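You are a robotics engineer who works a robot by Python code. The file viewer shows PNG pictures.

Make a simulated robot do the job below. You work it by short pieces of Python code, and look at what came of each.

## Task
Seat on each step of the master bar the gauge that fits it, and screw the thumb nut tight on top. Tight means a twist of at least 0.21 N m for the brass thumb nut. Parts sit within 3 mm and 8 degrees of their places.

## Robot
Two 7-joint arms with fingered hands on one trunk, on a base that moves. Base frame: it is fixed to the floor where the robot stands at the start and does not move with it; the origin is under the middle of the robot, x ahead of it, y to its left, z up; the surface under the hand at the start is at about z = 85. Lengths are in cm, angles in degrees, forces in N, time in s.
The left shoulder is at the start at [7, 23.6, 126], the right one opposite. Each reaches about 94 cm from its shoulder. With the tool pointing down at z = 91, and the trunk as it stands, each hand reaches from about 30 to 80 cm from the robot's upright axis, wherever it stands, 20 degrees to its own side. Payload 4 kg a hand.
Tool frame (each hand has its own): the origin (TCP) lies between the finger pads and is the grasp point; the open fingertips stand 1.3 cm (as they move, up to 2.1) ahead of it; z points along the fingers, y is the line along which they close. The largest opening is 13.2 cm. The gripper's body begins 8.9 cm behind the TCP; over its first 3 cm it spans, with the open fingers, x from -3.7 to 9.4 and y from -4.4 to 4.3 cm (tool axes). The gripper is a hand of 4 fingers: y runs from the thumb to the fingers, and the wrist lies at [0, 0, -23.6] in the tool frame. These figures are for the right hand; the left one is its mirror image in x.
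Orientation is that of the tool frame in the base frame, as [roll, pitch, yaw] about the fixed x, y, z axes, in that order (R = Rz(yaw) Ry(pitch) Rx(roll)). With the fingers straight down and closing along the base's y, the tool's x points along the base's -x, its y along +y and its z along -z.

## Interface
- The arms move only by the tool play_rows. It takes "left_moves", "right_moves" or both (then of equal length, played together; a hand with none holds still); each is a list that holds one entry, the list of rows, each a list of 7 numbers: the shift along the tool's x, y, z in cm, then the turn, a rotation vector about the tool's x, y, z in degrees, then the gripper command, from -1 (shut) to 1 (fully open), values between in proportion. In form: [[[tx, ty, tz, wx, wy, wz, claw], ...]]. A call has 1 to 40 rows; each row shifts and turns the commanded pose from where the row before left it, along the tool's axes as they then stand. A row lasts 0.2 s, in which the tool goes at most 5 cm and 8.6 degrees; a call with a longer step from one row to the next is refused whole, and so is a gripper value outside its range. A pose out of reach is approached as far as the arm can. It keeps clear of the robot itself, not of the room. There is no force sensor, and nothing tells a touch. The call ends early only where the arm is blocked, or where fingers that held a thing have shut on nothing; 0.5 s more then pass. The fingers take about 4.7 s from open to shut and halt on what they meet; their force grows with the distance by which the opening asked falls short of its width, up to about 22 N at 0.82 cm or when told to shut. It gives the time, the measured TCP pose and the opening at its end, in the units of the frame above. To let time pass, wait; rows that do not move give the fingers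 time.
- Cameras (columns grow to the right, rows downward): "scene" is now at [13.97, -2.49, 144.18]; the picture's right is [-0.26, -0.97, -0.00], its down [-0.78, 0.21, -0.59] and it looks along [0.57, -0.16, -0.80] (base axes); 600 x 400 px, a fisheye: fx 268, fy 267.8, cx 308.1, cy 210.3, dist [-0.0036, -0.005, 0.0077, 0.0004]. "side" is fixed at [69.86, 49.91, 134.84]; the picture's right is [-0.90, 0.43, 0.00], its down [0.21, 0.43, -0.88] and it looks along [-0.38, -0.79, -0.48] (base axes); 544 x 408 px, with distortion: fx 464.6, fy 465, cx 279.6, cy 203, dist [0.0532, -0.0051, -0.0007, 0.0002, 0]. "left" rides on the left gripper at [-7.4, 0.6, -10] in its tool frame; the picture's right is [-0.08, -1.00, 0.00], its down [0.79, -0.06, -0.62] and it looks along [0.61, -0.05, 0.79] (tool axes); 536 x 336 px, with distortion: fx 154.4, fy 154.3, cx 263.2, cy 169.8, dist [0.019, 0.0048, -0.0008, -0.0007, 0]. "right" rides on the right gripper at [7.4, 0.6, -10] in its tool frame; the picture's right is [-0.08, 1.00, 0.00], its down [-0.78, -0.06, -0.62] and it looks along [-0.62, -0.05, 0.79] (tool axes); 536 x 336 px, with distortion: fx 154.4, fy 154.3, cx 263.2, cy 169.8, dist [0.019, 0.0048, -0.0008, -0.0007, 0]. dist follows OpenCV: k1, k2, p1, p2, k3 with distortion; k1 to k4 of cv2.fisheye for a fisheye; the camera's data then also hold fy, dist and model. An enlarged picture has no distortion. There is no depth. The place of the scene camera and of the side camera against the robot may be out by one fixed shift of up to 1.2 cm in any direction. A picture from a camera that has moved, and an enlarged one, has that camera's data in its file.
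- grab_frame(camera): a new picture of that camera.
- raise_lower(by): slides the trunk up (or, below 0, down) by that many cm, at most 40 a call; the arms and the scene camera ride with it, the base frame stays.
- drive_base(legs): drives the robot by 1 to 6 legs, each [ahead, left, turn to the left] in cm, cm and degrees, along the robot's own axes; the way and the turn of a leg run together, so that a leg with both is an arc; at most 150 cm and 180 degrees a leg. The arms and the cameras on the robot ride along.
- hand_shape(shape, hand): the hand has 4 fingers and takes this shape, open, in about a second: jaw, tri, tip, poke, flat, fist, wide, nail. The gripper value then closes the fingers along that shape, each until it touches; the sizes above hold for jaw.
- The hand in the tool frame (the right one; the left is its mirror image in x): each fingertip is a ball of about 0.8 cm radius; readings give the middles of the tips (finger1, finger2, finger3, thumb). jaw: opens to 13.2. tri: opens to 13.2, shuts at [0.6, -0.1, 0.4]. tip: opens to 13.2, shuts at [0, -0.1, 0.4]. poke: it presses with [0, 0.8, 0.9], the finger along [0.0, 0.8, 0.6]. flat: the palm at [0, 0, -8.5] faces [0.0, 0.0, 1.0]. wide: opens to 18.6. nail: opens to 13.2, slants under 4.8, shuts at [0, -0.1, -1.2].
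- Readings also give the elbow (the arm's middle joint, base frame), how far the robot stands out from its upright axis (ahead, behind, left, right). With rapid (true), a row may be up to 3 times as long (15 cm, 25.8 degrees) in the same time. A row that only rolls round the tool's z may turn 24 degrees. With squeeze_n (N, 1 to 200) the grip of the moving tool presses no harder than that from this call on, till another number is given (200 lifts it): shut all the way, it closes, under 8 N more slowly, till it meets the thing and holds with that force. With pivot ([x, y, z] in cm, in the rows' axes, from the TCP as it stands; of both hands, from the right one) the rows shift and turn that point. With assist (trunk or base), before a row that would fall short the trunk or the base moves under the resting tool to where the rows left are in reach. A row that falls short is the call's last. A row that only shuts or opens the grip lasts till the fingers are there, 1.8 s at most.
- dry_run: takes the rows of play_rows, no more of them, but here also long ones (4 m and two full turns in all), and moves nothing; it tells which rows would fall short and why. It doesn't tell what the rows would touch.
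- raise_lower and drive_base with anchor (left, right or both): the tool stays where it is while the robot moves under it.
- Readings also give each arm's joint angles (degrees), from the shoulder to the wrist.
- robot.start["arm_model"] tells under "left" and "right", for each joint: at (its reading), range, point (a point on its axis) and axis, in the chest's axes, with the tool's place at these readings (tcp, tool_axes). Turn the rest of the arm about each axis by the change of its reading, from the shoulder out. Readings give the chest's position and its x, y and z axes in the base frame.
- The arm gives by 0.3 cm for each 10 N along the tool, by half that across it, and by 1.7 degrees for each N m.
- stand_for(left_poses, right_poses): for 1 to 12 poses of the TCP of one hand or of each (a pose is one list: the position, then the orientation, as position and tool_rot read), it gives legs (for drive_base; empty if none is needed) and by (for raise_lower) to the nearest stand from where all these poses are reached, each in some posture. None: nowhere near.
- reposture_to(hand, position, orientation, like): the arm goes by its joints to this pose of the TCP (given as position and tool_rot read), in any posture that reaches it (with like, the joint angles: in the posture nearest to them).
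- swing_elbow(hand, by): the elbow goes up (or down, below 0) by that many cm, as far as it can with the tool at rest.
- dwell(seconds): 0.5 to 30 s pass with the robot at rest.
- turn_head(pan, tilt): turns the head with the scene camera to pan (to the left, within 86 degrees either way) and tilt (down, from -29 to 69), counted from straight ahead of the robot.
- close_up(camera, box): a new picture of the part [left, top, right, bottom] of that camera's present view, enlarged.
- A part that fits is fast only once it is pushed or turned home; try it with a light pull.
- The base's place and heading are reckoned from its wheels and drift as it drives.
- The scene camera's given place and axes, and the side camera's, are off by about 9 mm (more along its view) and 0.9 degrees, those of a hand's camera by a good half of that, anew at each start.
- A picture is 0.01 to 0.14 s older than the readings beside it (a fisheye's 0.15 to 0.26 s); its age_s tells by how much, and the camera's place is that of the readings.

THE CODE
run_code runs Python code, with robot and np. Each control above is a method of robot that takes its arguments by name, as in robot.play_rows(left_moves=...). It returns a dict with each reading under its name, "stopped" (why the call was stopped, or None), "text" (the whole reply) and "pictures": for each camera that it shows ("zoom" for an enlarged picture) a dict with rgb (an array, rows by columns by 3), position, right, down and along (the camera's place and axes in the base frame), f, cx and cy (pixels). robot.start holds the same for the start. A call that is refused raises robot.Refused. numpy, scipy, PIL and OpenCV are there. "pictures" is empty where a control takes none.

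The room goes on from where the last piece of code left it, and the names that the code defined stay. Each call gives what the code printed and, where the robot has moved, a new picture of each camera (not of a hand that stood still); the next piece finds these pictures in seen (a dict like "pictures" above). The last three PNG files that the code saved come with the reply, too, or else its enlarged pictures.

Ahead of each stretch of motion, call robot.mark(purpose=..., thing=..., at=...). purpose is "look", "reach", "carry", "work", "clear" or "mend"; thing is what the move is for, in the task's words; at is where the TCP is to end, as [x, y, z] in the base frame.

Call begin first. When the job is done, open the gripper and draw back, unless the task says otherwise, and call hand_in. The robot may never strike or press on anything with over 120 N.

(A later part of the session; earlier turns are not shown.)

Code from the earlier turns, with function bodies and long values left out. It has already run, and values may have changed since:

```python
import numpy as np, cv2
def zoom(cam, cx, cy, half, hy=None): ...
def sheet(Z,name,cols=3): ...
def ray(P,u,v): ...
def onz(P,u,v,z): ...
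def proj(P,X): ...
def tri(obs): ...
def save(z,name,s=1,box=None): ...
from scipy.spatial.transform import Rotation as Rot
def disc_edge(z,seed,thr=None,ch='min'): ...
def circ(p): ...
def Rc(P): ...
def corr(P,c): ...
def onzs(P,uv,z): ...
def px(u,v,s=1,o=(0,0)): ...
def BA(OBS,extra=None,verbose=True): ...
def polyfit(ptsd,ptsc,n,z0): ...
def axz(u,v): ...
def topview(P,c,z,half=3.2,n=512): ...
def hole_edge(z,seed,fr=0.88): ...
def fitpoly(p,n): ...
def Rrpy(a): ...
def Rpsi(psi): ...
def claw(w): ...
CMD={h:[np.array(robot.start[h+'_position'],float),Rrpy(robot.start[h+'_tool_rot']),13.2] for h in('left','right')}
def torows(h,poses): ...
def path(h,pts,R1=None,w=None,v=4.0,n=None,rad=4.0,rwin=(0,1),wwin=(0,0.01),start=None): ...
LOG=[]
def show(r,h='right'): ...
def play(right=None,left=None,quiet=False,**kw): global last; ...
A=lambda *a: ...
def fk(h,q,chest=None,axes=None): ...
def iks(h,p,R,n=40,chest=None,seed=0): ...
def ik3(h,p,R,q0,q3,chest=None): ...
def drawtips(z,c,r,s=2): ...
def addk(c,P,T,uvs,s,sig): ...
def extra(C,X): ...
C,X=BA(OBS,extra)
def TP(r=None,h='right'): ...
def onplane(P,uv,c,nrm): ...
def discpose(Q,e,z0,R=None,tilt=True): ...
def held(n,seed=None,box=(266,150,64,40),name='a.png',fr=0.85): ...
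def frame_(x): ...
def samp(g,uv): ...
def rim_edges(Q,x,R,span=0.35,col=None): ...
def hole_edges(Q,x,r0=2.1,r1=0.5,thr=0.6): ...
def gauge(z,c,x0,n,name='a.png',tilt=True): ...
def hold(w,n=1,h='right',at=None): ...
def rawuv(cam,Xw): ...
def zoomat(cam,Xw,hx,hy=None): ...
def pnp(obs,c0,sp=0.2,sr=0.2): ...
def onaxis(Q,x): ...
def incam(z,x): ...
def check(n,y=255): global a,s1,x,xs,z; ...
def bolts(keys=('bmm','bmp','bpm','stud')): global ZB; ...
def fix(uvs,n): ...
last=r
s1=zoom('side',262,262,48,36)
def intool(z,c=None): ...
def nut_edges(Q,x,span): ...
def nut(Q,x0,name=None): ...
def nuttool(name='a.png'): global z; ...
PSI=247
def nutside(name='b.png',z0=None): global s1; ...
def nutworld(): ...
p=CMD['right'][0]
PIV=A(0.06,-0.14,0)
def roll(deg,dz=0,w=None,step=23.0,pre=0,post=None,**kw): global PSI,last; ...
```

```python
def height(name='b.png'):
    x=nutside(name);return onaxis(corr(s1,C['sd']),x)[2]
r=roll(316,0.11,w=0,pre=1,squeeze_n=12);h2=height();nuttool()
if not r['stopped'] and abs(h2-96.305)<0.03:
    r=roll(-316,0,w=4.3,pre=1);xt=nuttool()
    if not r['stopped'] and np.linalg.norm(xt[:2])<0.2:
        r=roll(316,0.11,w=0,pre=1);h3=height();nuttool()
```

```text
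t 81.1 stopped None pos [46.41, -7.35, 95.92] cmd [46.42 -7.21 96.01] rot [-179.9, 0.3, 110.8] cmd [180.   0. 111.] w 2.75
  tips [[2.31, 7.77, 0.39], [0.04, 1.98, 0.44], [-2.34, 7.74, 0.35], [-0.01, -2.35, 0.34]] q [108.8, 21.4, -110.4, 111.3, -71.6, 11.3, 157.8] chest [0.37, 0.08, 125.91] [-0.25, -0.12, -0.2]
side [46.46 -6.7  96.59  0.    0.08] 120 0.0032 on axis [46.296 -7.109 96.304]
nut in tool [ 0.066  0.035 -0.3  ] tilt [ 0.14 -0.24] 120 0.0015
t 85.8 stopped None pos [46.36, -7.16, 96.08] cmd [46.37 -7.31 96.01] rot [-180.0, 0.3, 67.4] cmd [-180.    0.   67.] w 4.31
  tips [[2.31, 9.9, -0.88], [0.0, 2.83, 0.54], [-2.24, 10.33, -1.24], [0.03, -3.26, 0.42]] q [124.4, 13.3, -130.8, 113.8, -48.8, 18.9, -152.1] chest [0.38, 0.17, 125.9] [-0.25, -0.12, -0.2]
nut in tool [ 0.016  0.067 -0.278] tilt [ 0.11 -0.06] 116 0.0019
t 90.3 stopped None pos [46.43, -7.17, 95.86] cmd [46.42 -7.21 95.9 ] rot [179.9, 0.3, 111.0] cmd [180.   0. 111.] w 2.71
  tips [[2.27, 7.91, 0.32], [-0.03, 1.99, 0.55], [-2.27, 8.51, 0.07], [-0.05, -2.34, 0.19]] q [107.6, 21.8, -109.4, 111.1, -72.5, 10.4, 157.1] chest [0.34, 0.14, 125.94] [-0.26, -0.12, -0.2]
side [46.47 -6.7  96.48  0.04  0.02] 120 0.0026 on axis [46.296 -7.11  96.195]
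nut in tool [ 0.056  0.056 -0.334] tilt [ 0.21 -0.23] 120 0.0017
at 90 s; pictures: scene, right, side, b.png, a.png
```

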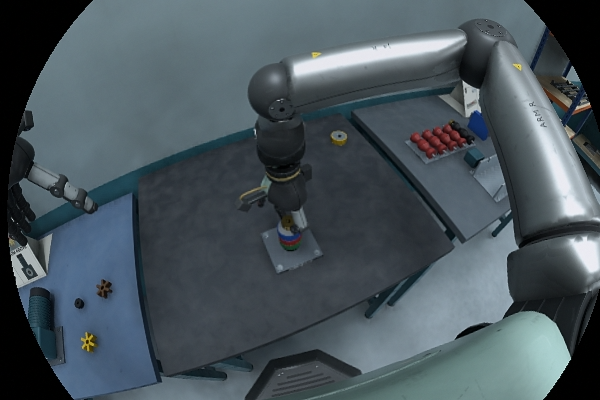

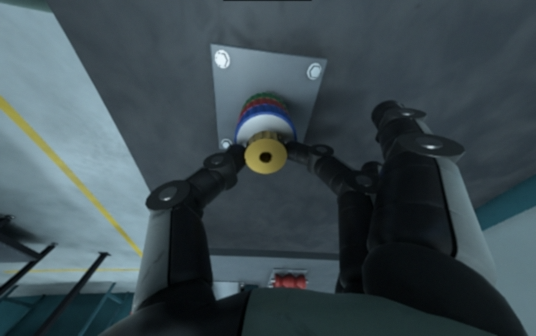

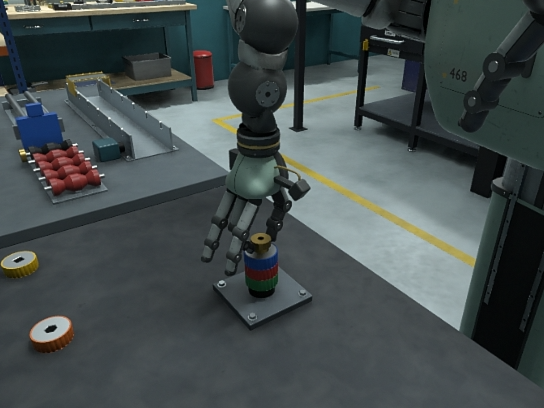

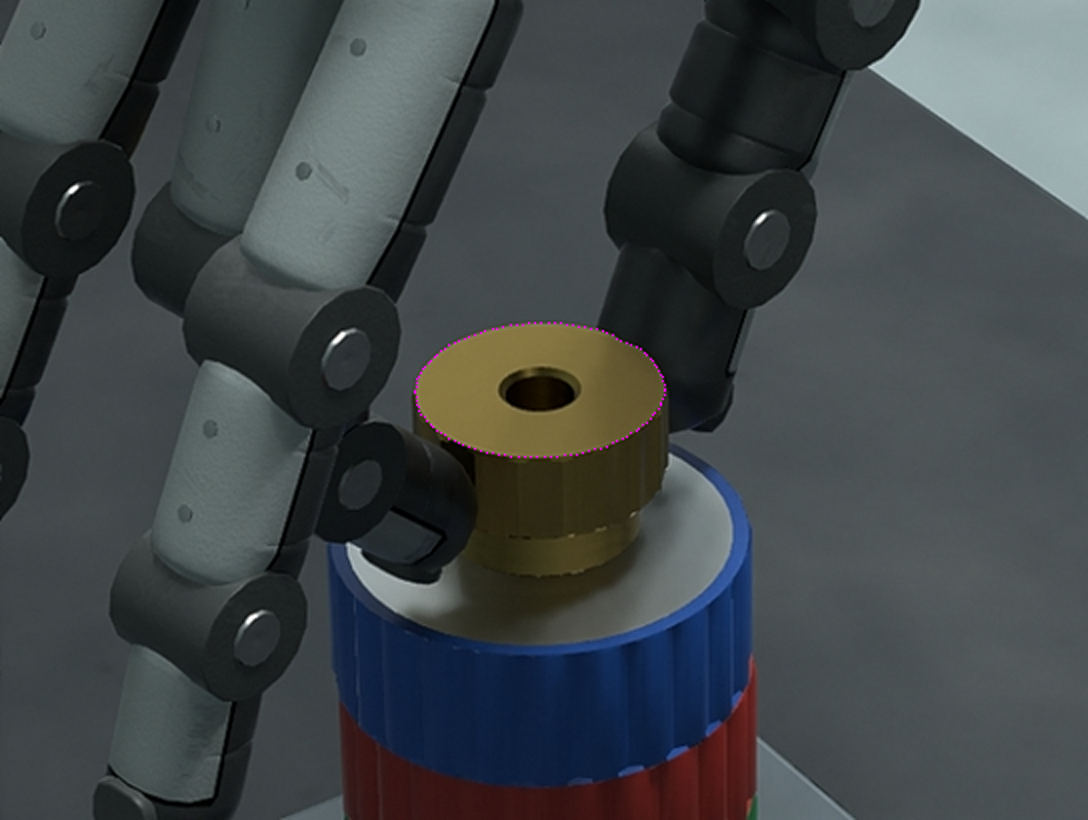

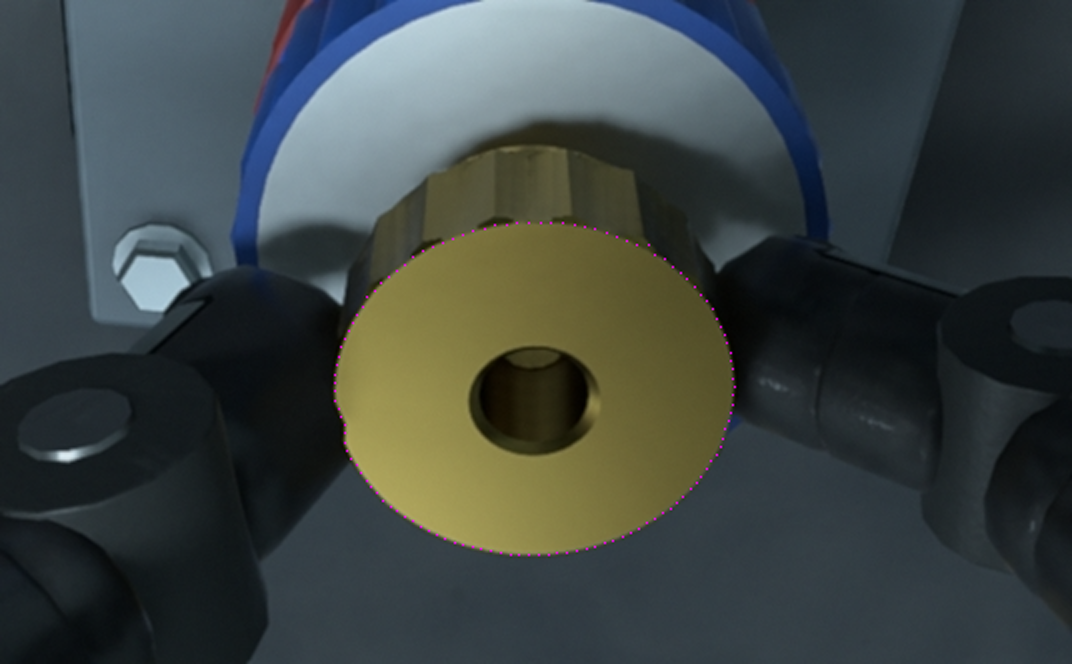

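```python
r=roll(-316,0,w=4.3,pre=1);xt=nuttool()
if not r['stopped'] and np.linalg.norm(xt[:2])<0.2:
    r=roll(316,0.11,w=0,pre=1);h4=height();nuttool()
    if not r['stopped']:
        r=roll(-316,0,w=4.3,pre=1);xt=nuttool();height()
```

```text
t 95.0 stopped None pos [46.54, -7.3, 95.92] cmd [46.37 -7.31 95.9 ] rot [179.7, 0.3, 66.9] cmd [-180.    0.   67.] w 4.23
  tips [[2.26, 10.18, -1.16], [0.04, 2.89, 0.48], [-2.29, 9.76, -0.71], [0.05, -3.09, 0.38]] q [124.4, 13.2, -130.9, 113.8, -48.7, 18.7, -151.8] chest [0.38, 0.15, 125.93] [-0.25, -0.12, -0.2]
nut in tool [ 0.023  0.058 -0.238] tilt [ 0.21 -0.08] 111 0.0017
t 99.4 stopped None pos [46.42, -7.17, 95.79] cmd [46.42 -7.21 95.79] rot [-179.9, 0.1, 110.7] cmd [180.   0. 111.] w 2.72
  tips [[2.25, 7.84, 0.2], [0.02, 1.97, 0.51], [-2.33, 7.96, 0.24], [0.01, -2.39, 0.27]] q [107.4, 21.7, -109.3, 110.8, -72.6, 10.7, 157.2] chest [0.36, 0.02, 126.05] [-0.26, -0.12, -0.2]
side [46.46 -6.72 96.36  0.03  0.03] 120 0.0027 on axis [46.296 -7.109 96.087]
nut in tool [ 0.046  0.053 -0.32 ] tilt [-0.06 -0.12] 120 0.0018
t 104.1 stopped None pos [46.47, -7.3, 95.83] cmd [46.37 -7.31 95.79] rot [-179.9, -0.2, 67.0] cmd [-180.    0.   67.] w 4.32
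  tips [[2.34, 10.36, -1.23], [-0.08, 3.0, 0.55], [-2.31, 10.33, -1.25], [0.03, -3.15, 0.42]] q [124.1, 13.4, -131.1, 113.7, -48.4, 18.5, -152.1] chest [0.38, 0.06, 126.04] [-0.25, -0.12, -0.2]
nut in tool [-0.001  0.008 -0.32 ] tilt [-0.14  0.3 ] 107 0.0016
side [46.44 -6.76 96.33 -0.03  0.02] 120 0.0019 on axis [46.296 -7.109 96.087]
at 104 s; pictures: scene, right, side, a.png, b.png
```

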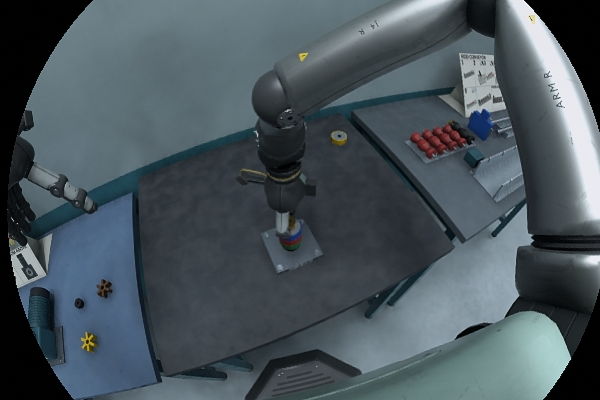

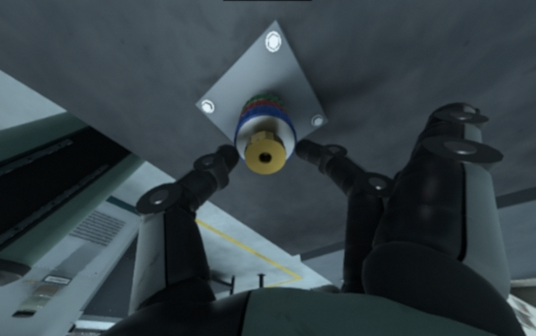

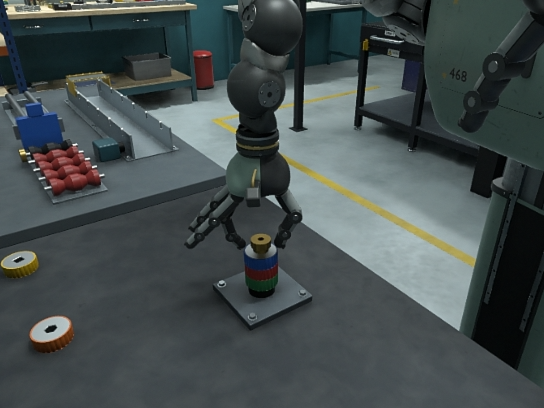

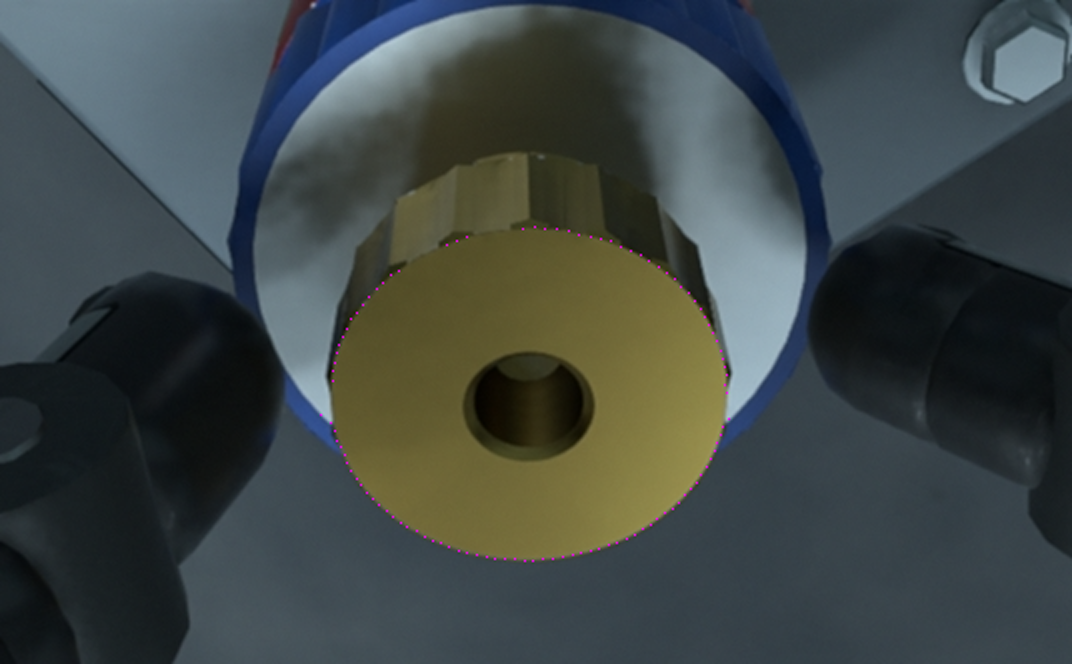

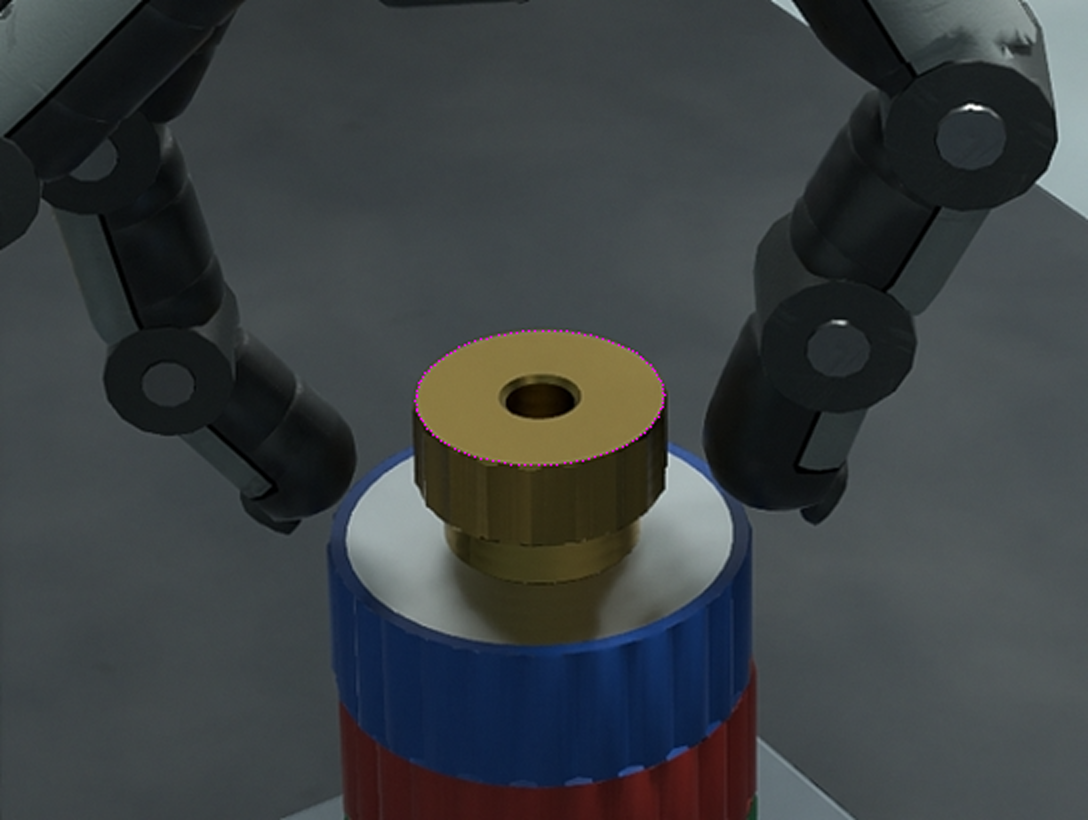

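```python
STR=[]
def strip(xt):
    zz=zoom('right',266,146,34,21);Q=intool(zz)
    an=np.radians(np.arange(-55,55,0.125));zs=np.linspace(0.05,-1.2,60)
    AA,ZZ_=np.meshgrid(an,zs)
    uv=proj(Q,np.stack([xt[0]+1.57*np.cos(AA),xt[1]-1.57*np.sin(AA),xt[2]+ZZ_],-1)).astype(np.float32)
    im=cv2.remap(zz['rgb'],uv[...,0],uv[...,1],cv2.INTER_CUBIC).astype(float)
    im=np.clip(im/np.percentile(im[10:50],98)*235,0,255).astype(np.uint8)
    im[-3:]=0;im[-6:,::40]=255
    STR.append(im);save(np.vstack(STR),'c.png')
strip(xt)
r=roll(130,0.045,w=0,pre=1,step=19,squeeze_n=22);xt=nuttool();strip(xt);height()
```

```text
t 107.1 stopped None pos [46.32, -7.15, 95.62] cmd [46.11 -7.21 95.74] rot [179.9, 0.1, -63.1] cmd [-180.   -0.  -63.] w 2.65
  tips [[2.29, 8.66, 0.01], [-0.02, 1.96, 0.53], [-2.33, 7.74, 0.36], [-0.02, -2.31, 0.32]] q [113.0, 19.9, -116.5, 112.3, -65.1, 13.4, -26.8] chest [0.41, 0.06, 126.0] [-0.25, -0.12, -0.2]
nut in tool [-0.006  0.046 -0.395] tilt [ 0.34 -0.14] 120 0.0035
side [46.46 -6.72 96.31  0.04  0.07] 93 0.0026 on axis [46.296 -7.11  96.043]
at 107 s; pictures: scene, right, side, a.png, c.png, b.png
```

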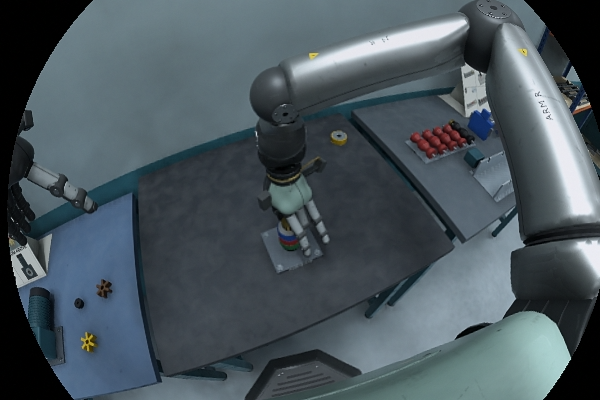

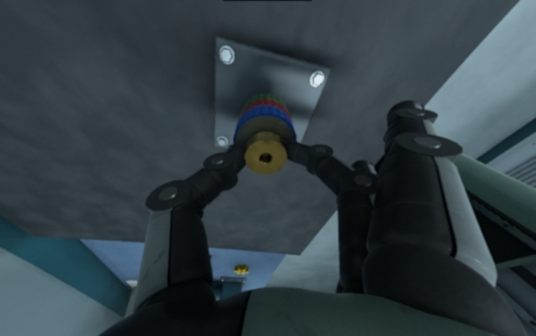

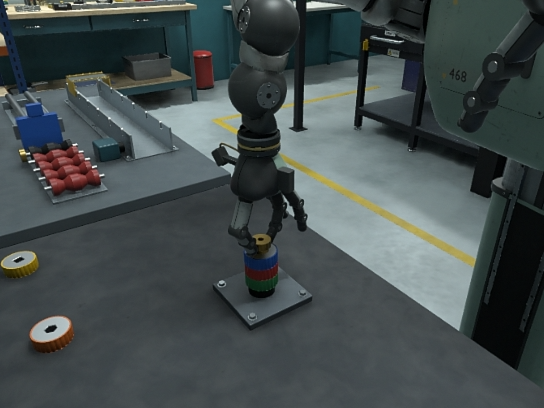

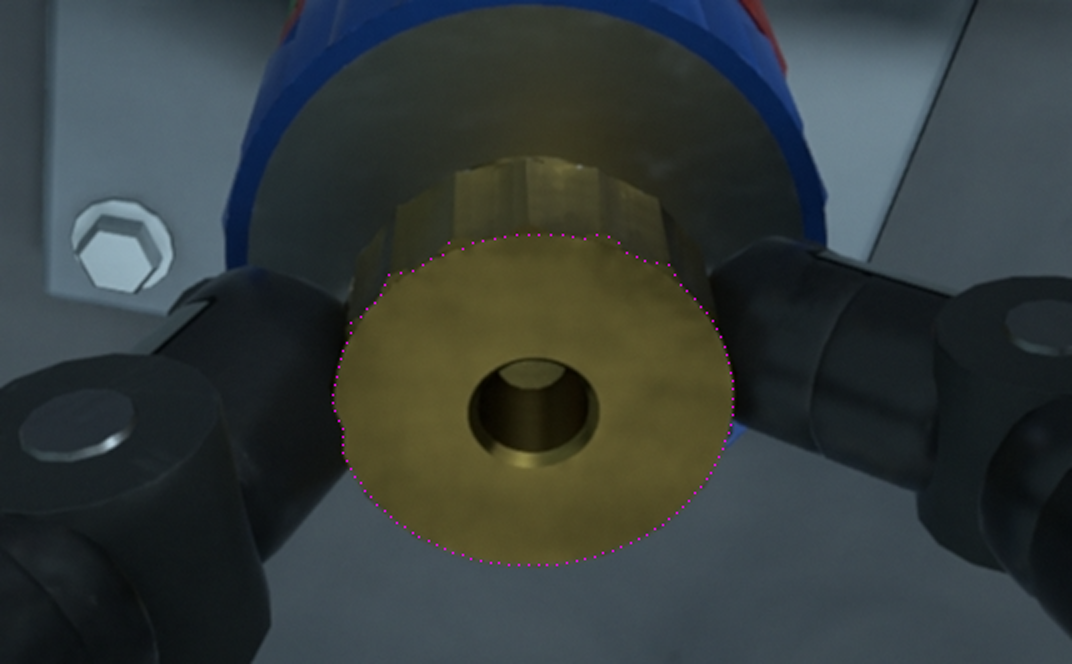

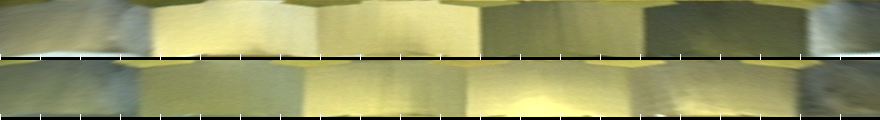

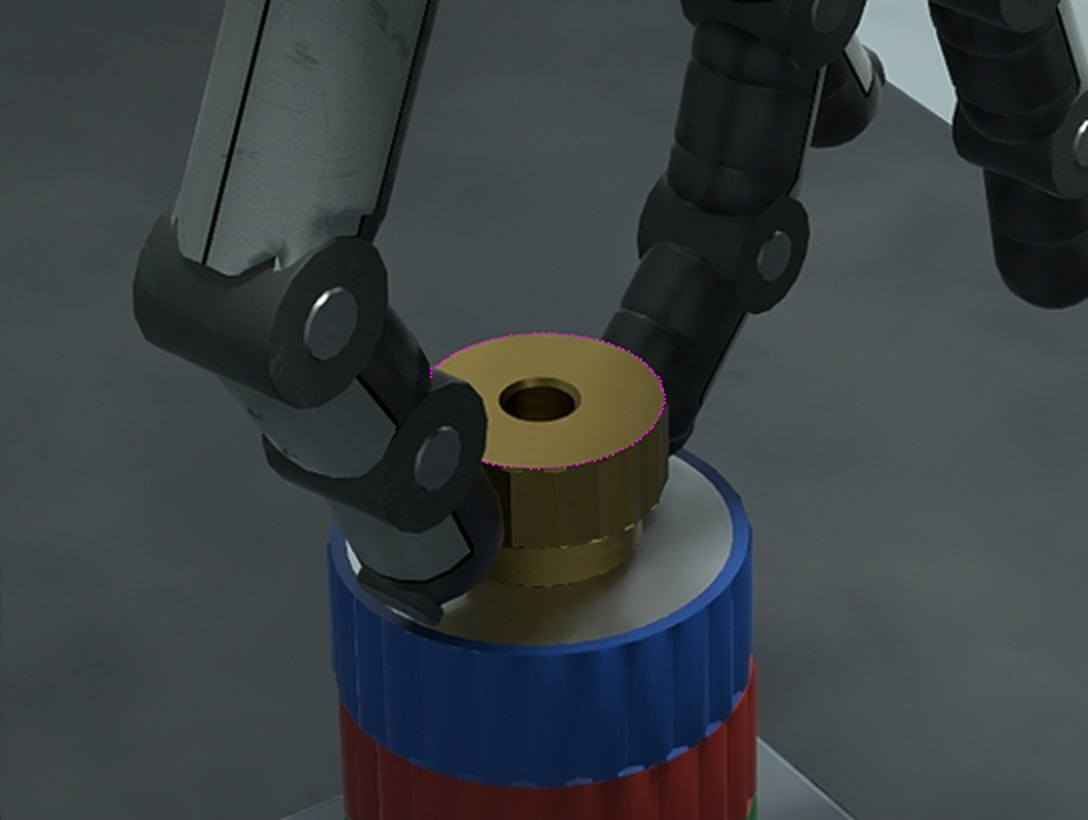

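```python
r=roll(50,0.0,step=10);xt=nuttool();strip(xt);height()
```

```text
t 109.0 stopped None pos [46.2, -7.17, 95.66] cmd [46.16 -7.09 95.74] rot [179.8, 0.0, -113.0] cmd [ 180.    0. -113.] w 2.65
  tips [[2.29, 8.66, 0.01], [-0.08, 2.02, 0.45], [-2.33, 7.74, 0.36], [-0.02, -2.31, 0.32]] q [109.8, 21.2, -112.3, 111.8, -69.3, 11.7, 22.1] chest [0.59, 0.11, 125.85] [-0.25, -0.12, -0.2]
nut in tool [ 0.008  0.041 -0.368] tilt [0.37 0.66] 101 0.0028
side [46.44 -6.77 96.26 -0.07  0.04] 120 0.0027 on axis [46.296 -7.109 96.025]
at 109 s; pictures: scene, right, side, a.png, c.png, b.png
```

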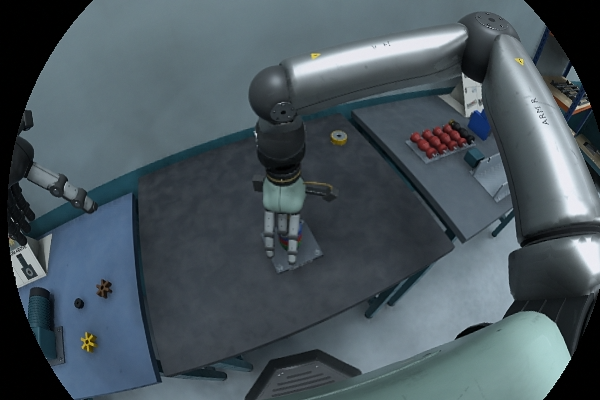

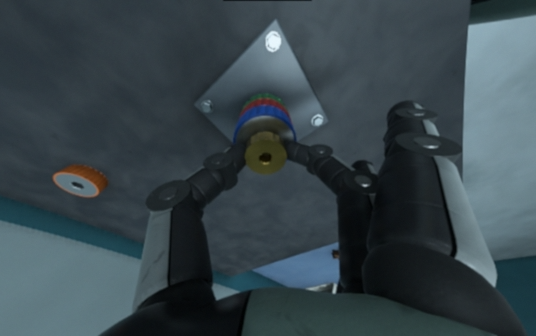

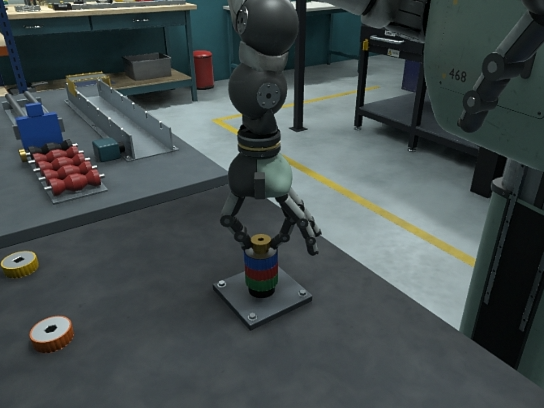

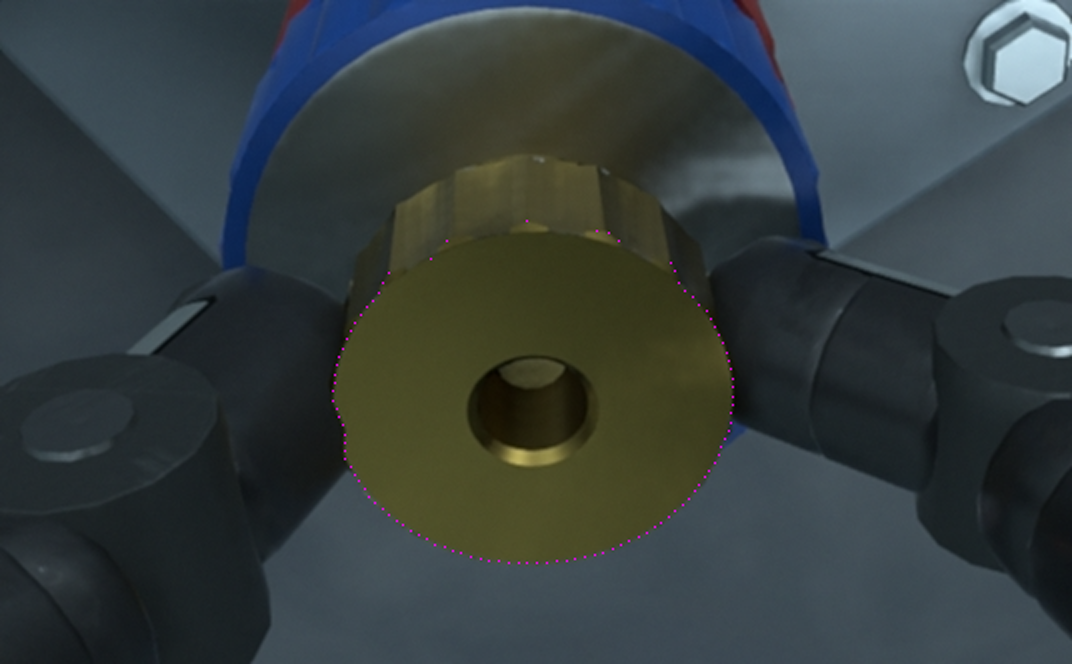

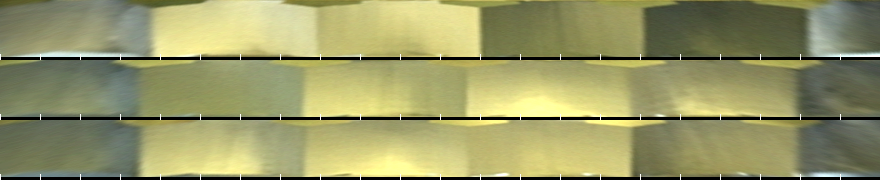

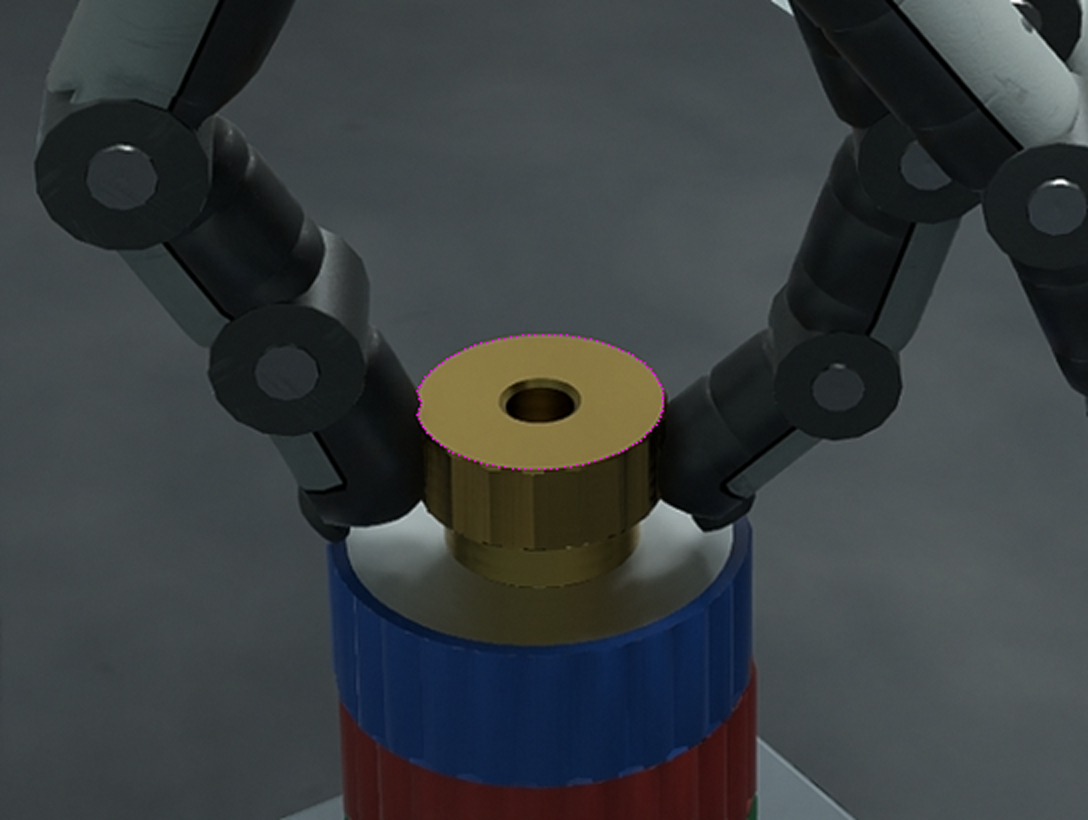

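```python
r=roll(45,0.0,step=9);xt=nuttool();strip(xt);height()
```

```text
t 110.7 stopped None pos [46.22, -7.06, 95.58] cmd [46.27 -7.05 95.74] rot [-179.8, 0.0, -157.9] cmd [ 180.   -0. -158.] w 2.65
  tips [[2.29, 8.66, 0.01], [-0.01, 2.02, 0.45], [-2.33, 7.74, 0.36], [-0.02, -2.31, 0.32]] q [109.1, 21.1, -111.4, 111.6, -70.5, 11.1, 67.0] chest [0.59, 0.11, 125.85] [-0.25, -0.12, -0.2]
nut in tool [ 0.003  0.036 -0.368] tilt [-0.08 -0.1 ] 119 0.0026
side [46.44 -6.76 96.26 -0.02  0.04] 114 0.003 on axis [46.296 -7.11  96.01 ]
at 111 s; pictures: scene, right, side, a.png, c.png, b.png
```

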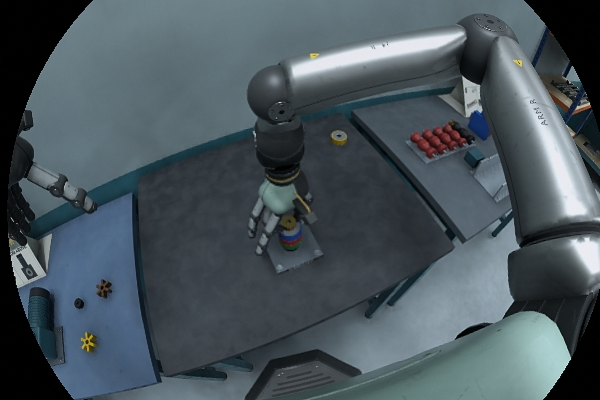

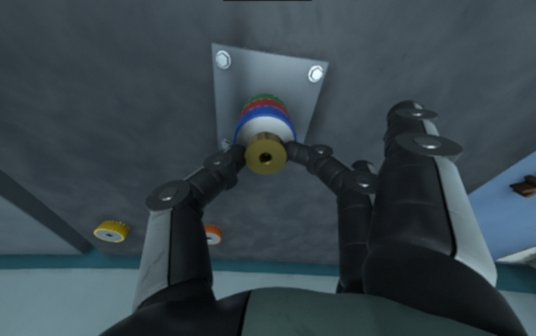

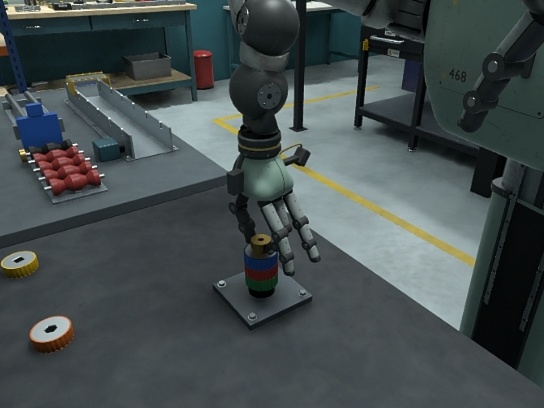

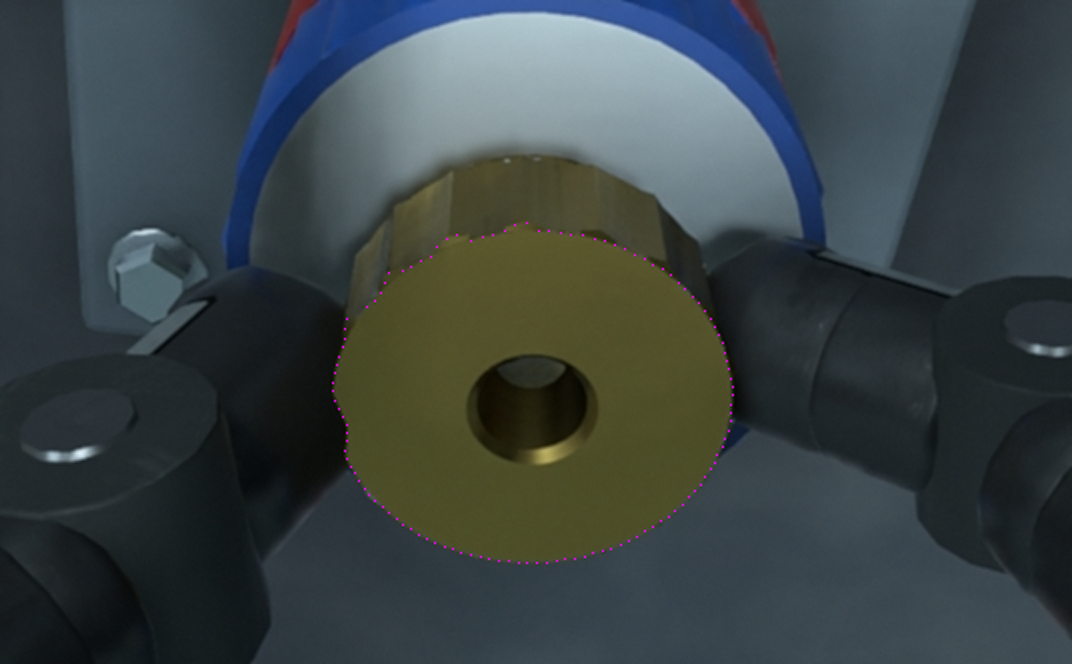

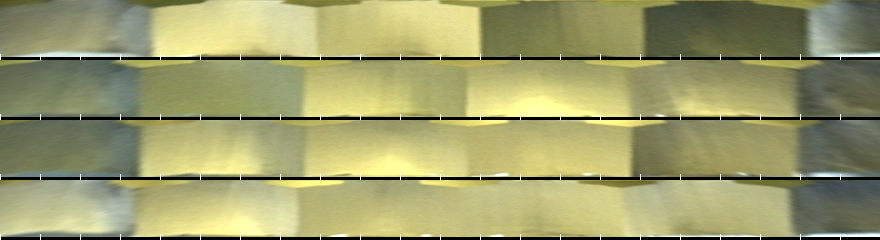

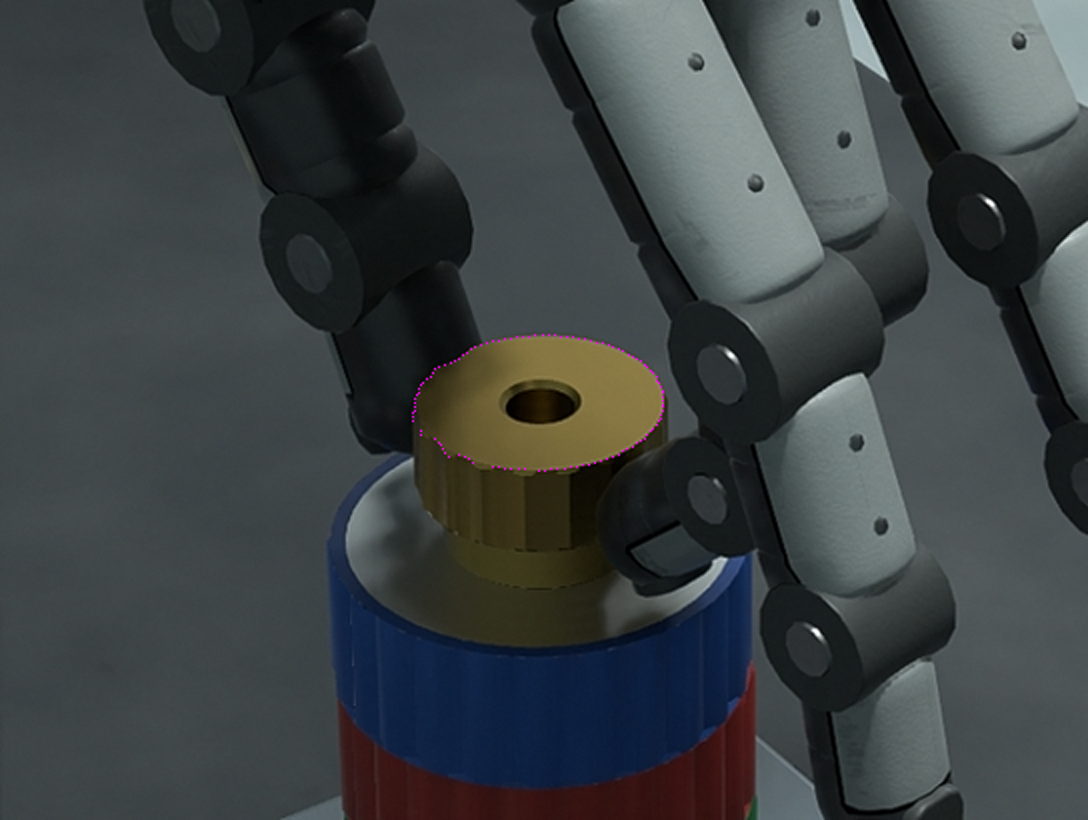

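```python
r=roll(45,0.0,step=9);xt=nuttool();strip(xt);height()
```

```text
t 112.3 stopped None pos [46.39, -7.15, 95.69] cmd [46.37 -7.09 95.74] rot [-179.9, -0.2, 157.1] cmd [180.   0. 157.] w 2.64
  tips [[2.29, 8.66, 0.01], [-0.01, 2.02, 0.45], [-2.33, 7.74, 0.36], [-0.02, -2.31, 0.32]] q [108.6, 21.5, -110.7, 111.0, -71.1, 11.4, 111.2] chest [0.53, 0.05, 125.84] [-0.25, -0.12, -0.2]
nut in tool [ 0.159  0.041 -0.308] tilt [-0.04  0.11] 109 0.0017
side [46.35 -6.98 96.09 -0.45  0.21] 48 0.003 on axis [46.301 -7.111 95.997]
at 112 s; pictures: scene, right, side, a.png, c.png, b.png
```

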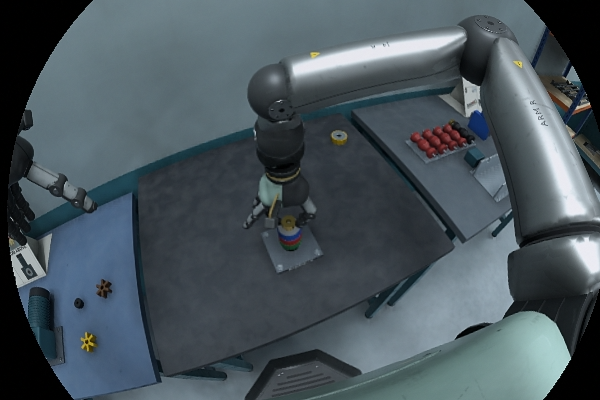

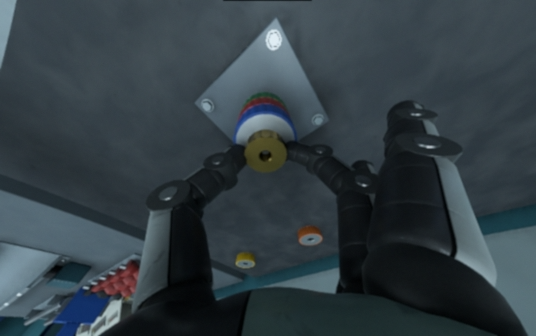

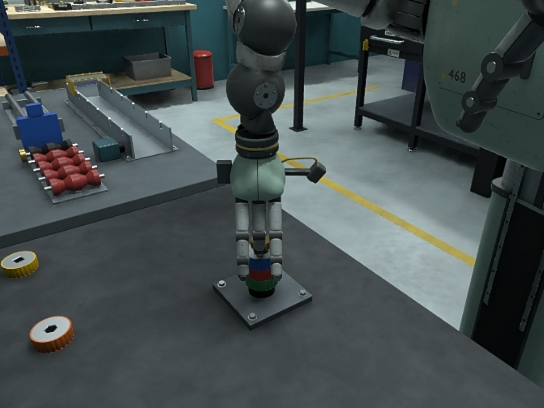

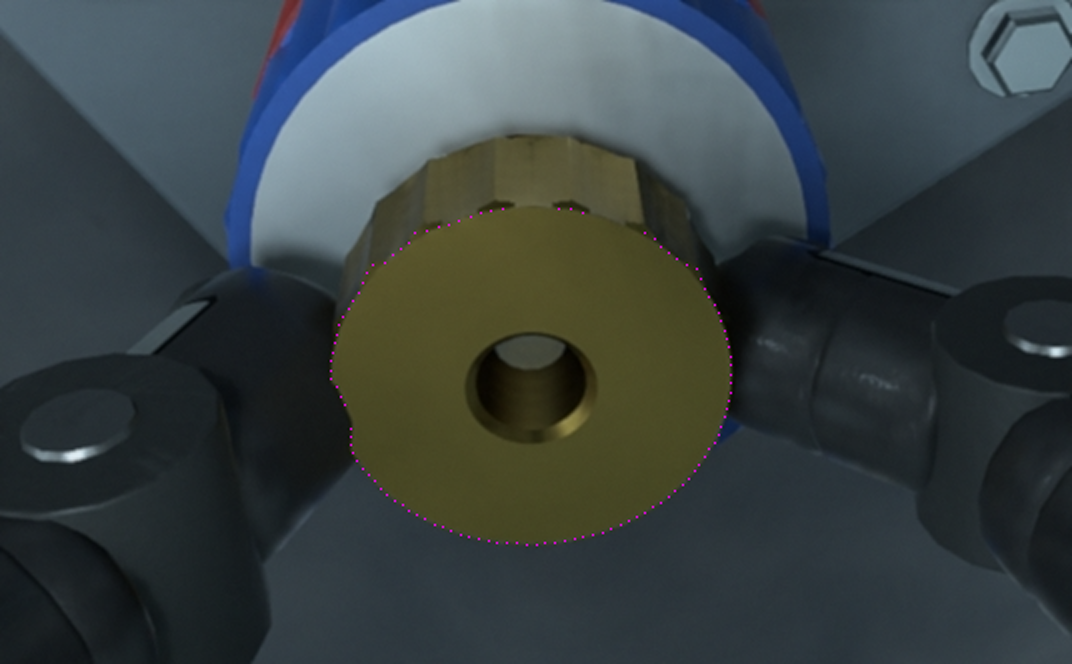

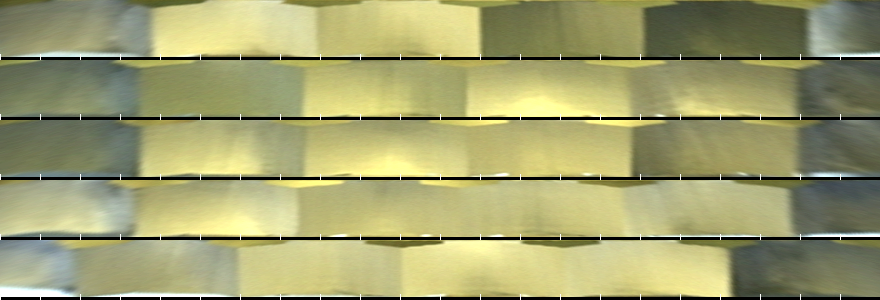

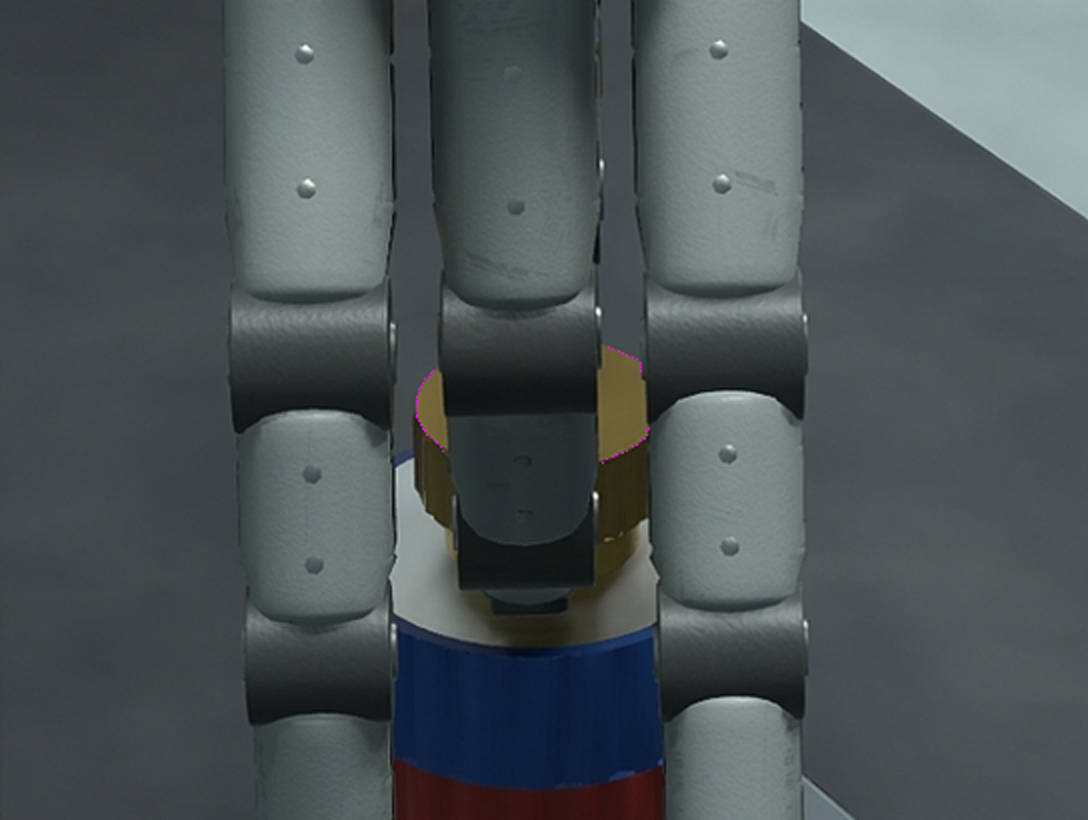

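```python
r=roll(14,0.0,step=3.5);xt=nuttool();strip(xt);height()
F1={k:zoomat('right',X[k],32) for k in('bmm','bmp','bpm','bpp','orange','yellow')}
BOX={k:rawuv('right',X[k])[0] for k in F1}
W1=zoom('right',268,110,150,94)
```

```text
t 113.5 stopped None pos [46.64, -7.41, 95.66] cmd [46.4  -7.12 95.74] rot [179.8, 0.4, 143.3] cmd [180.   0. 143.] w 2.62
  tips [[2.29, 8.66, 0.01], [0.03, 1.8, 0.6], [-2.33, 7.74, 0.36], [-0.02, -2.31, 0.32]] q [109.6, 21.4, -112.0, 111.6, -69.8, 11.0, 125.4] chest [0.39, 0.06, 125.98] [-0.24, -0.13, -0.2]
nut in tool [ 0.408  0.053 -0.295] tilt [ 0.28 -0.58] 116 0.0023
side [ 41.1  -18.69  88.08 -17.55  -4.45] 15 0.0028 on axis [46.013 -6.991 96.21 ]
at 113 s; pictures: scene, right, side, a.png, c.png, b.png
```

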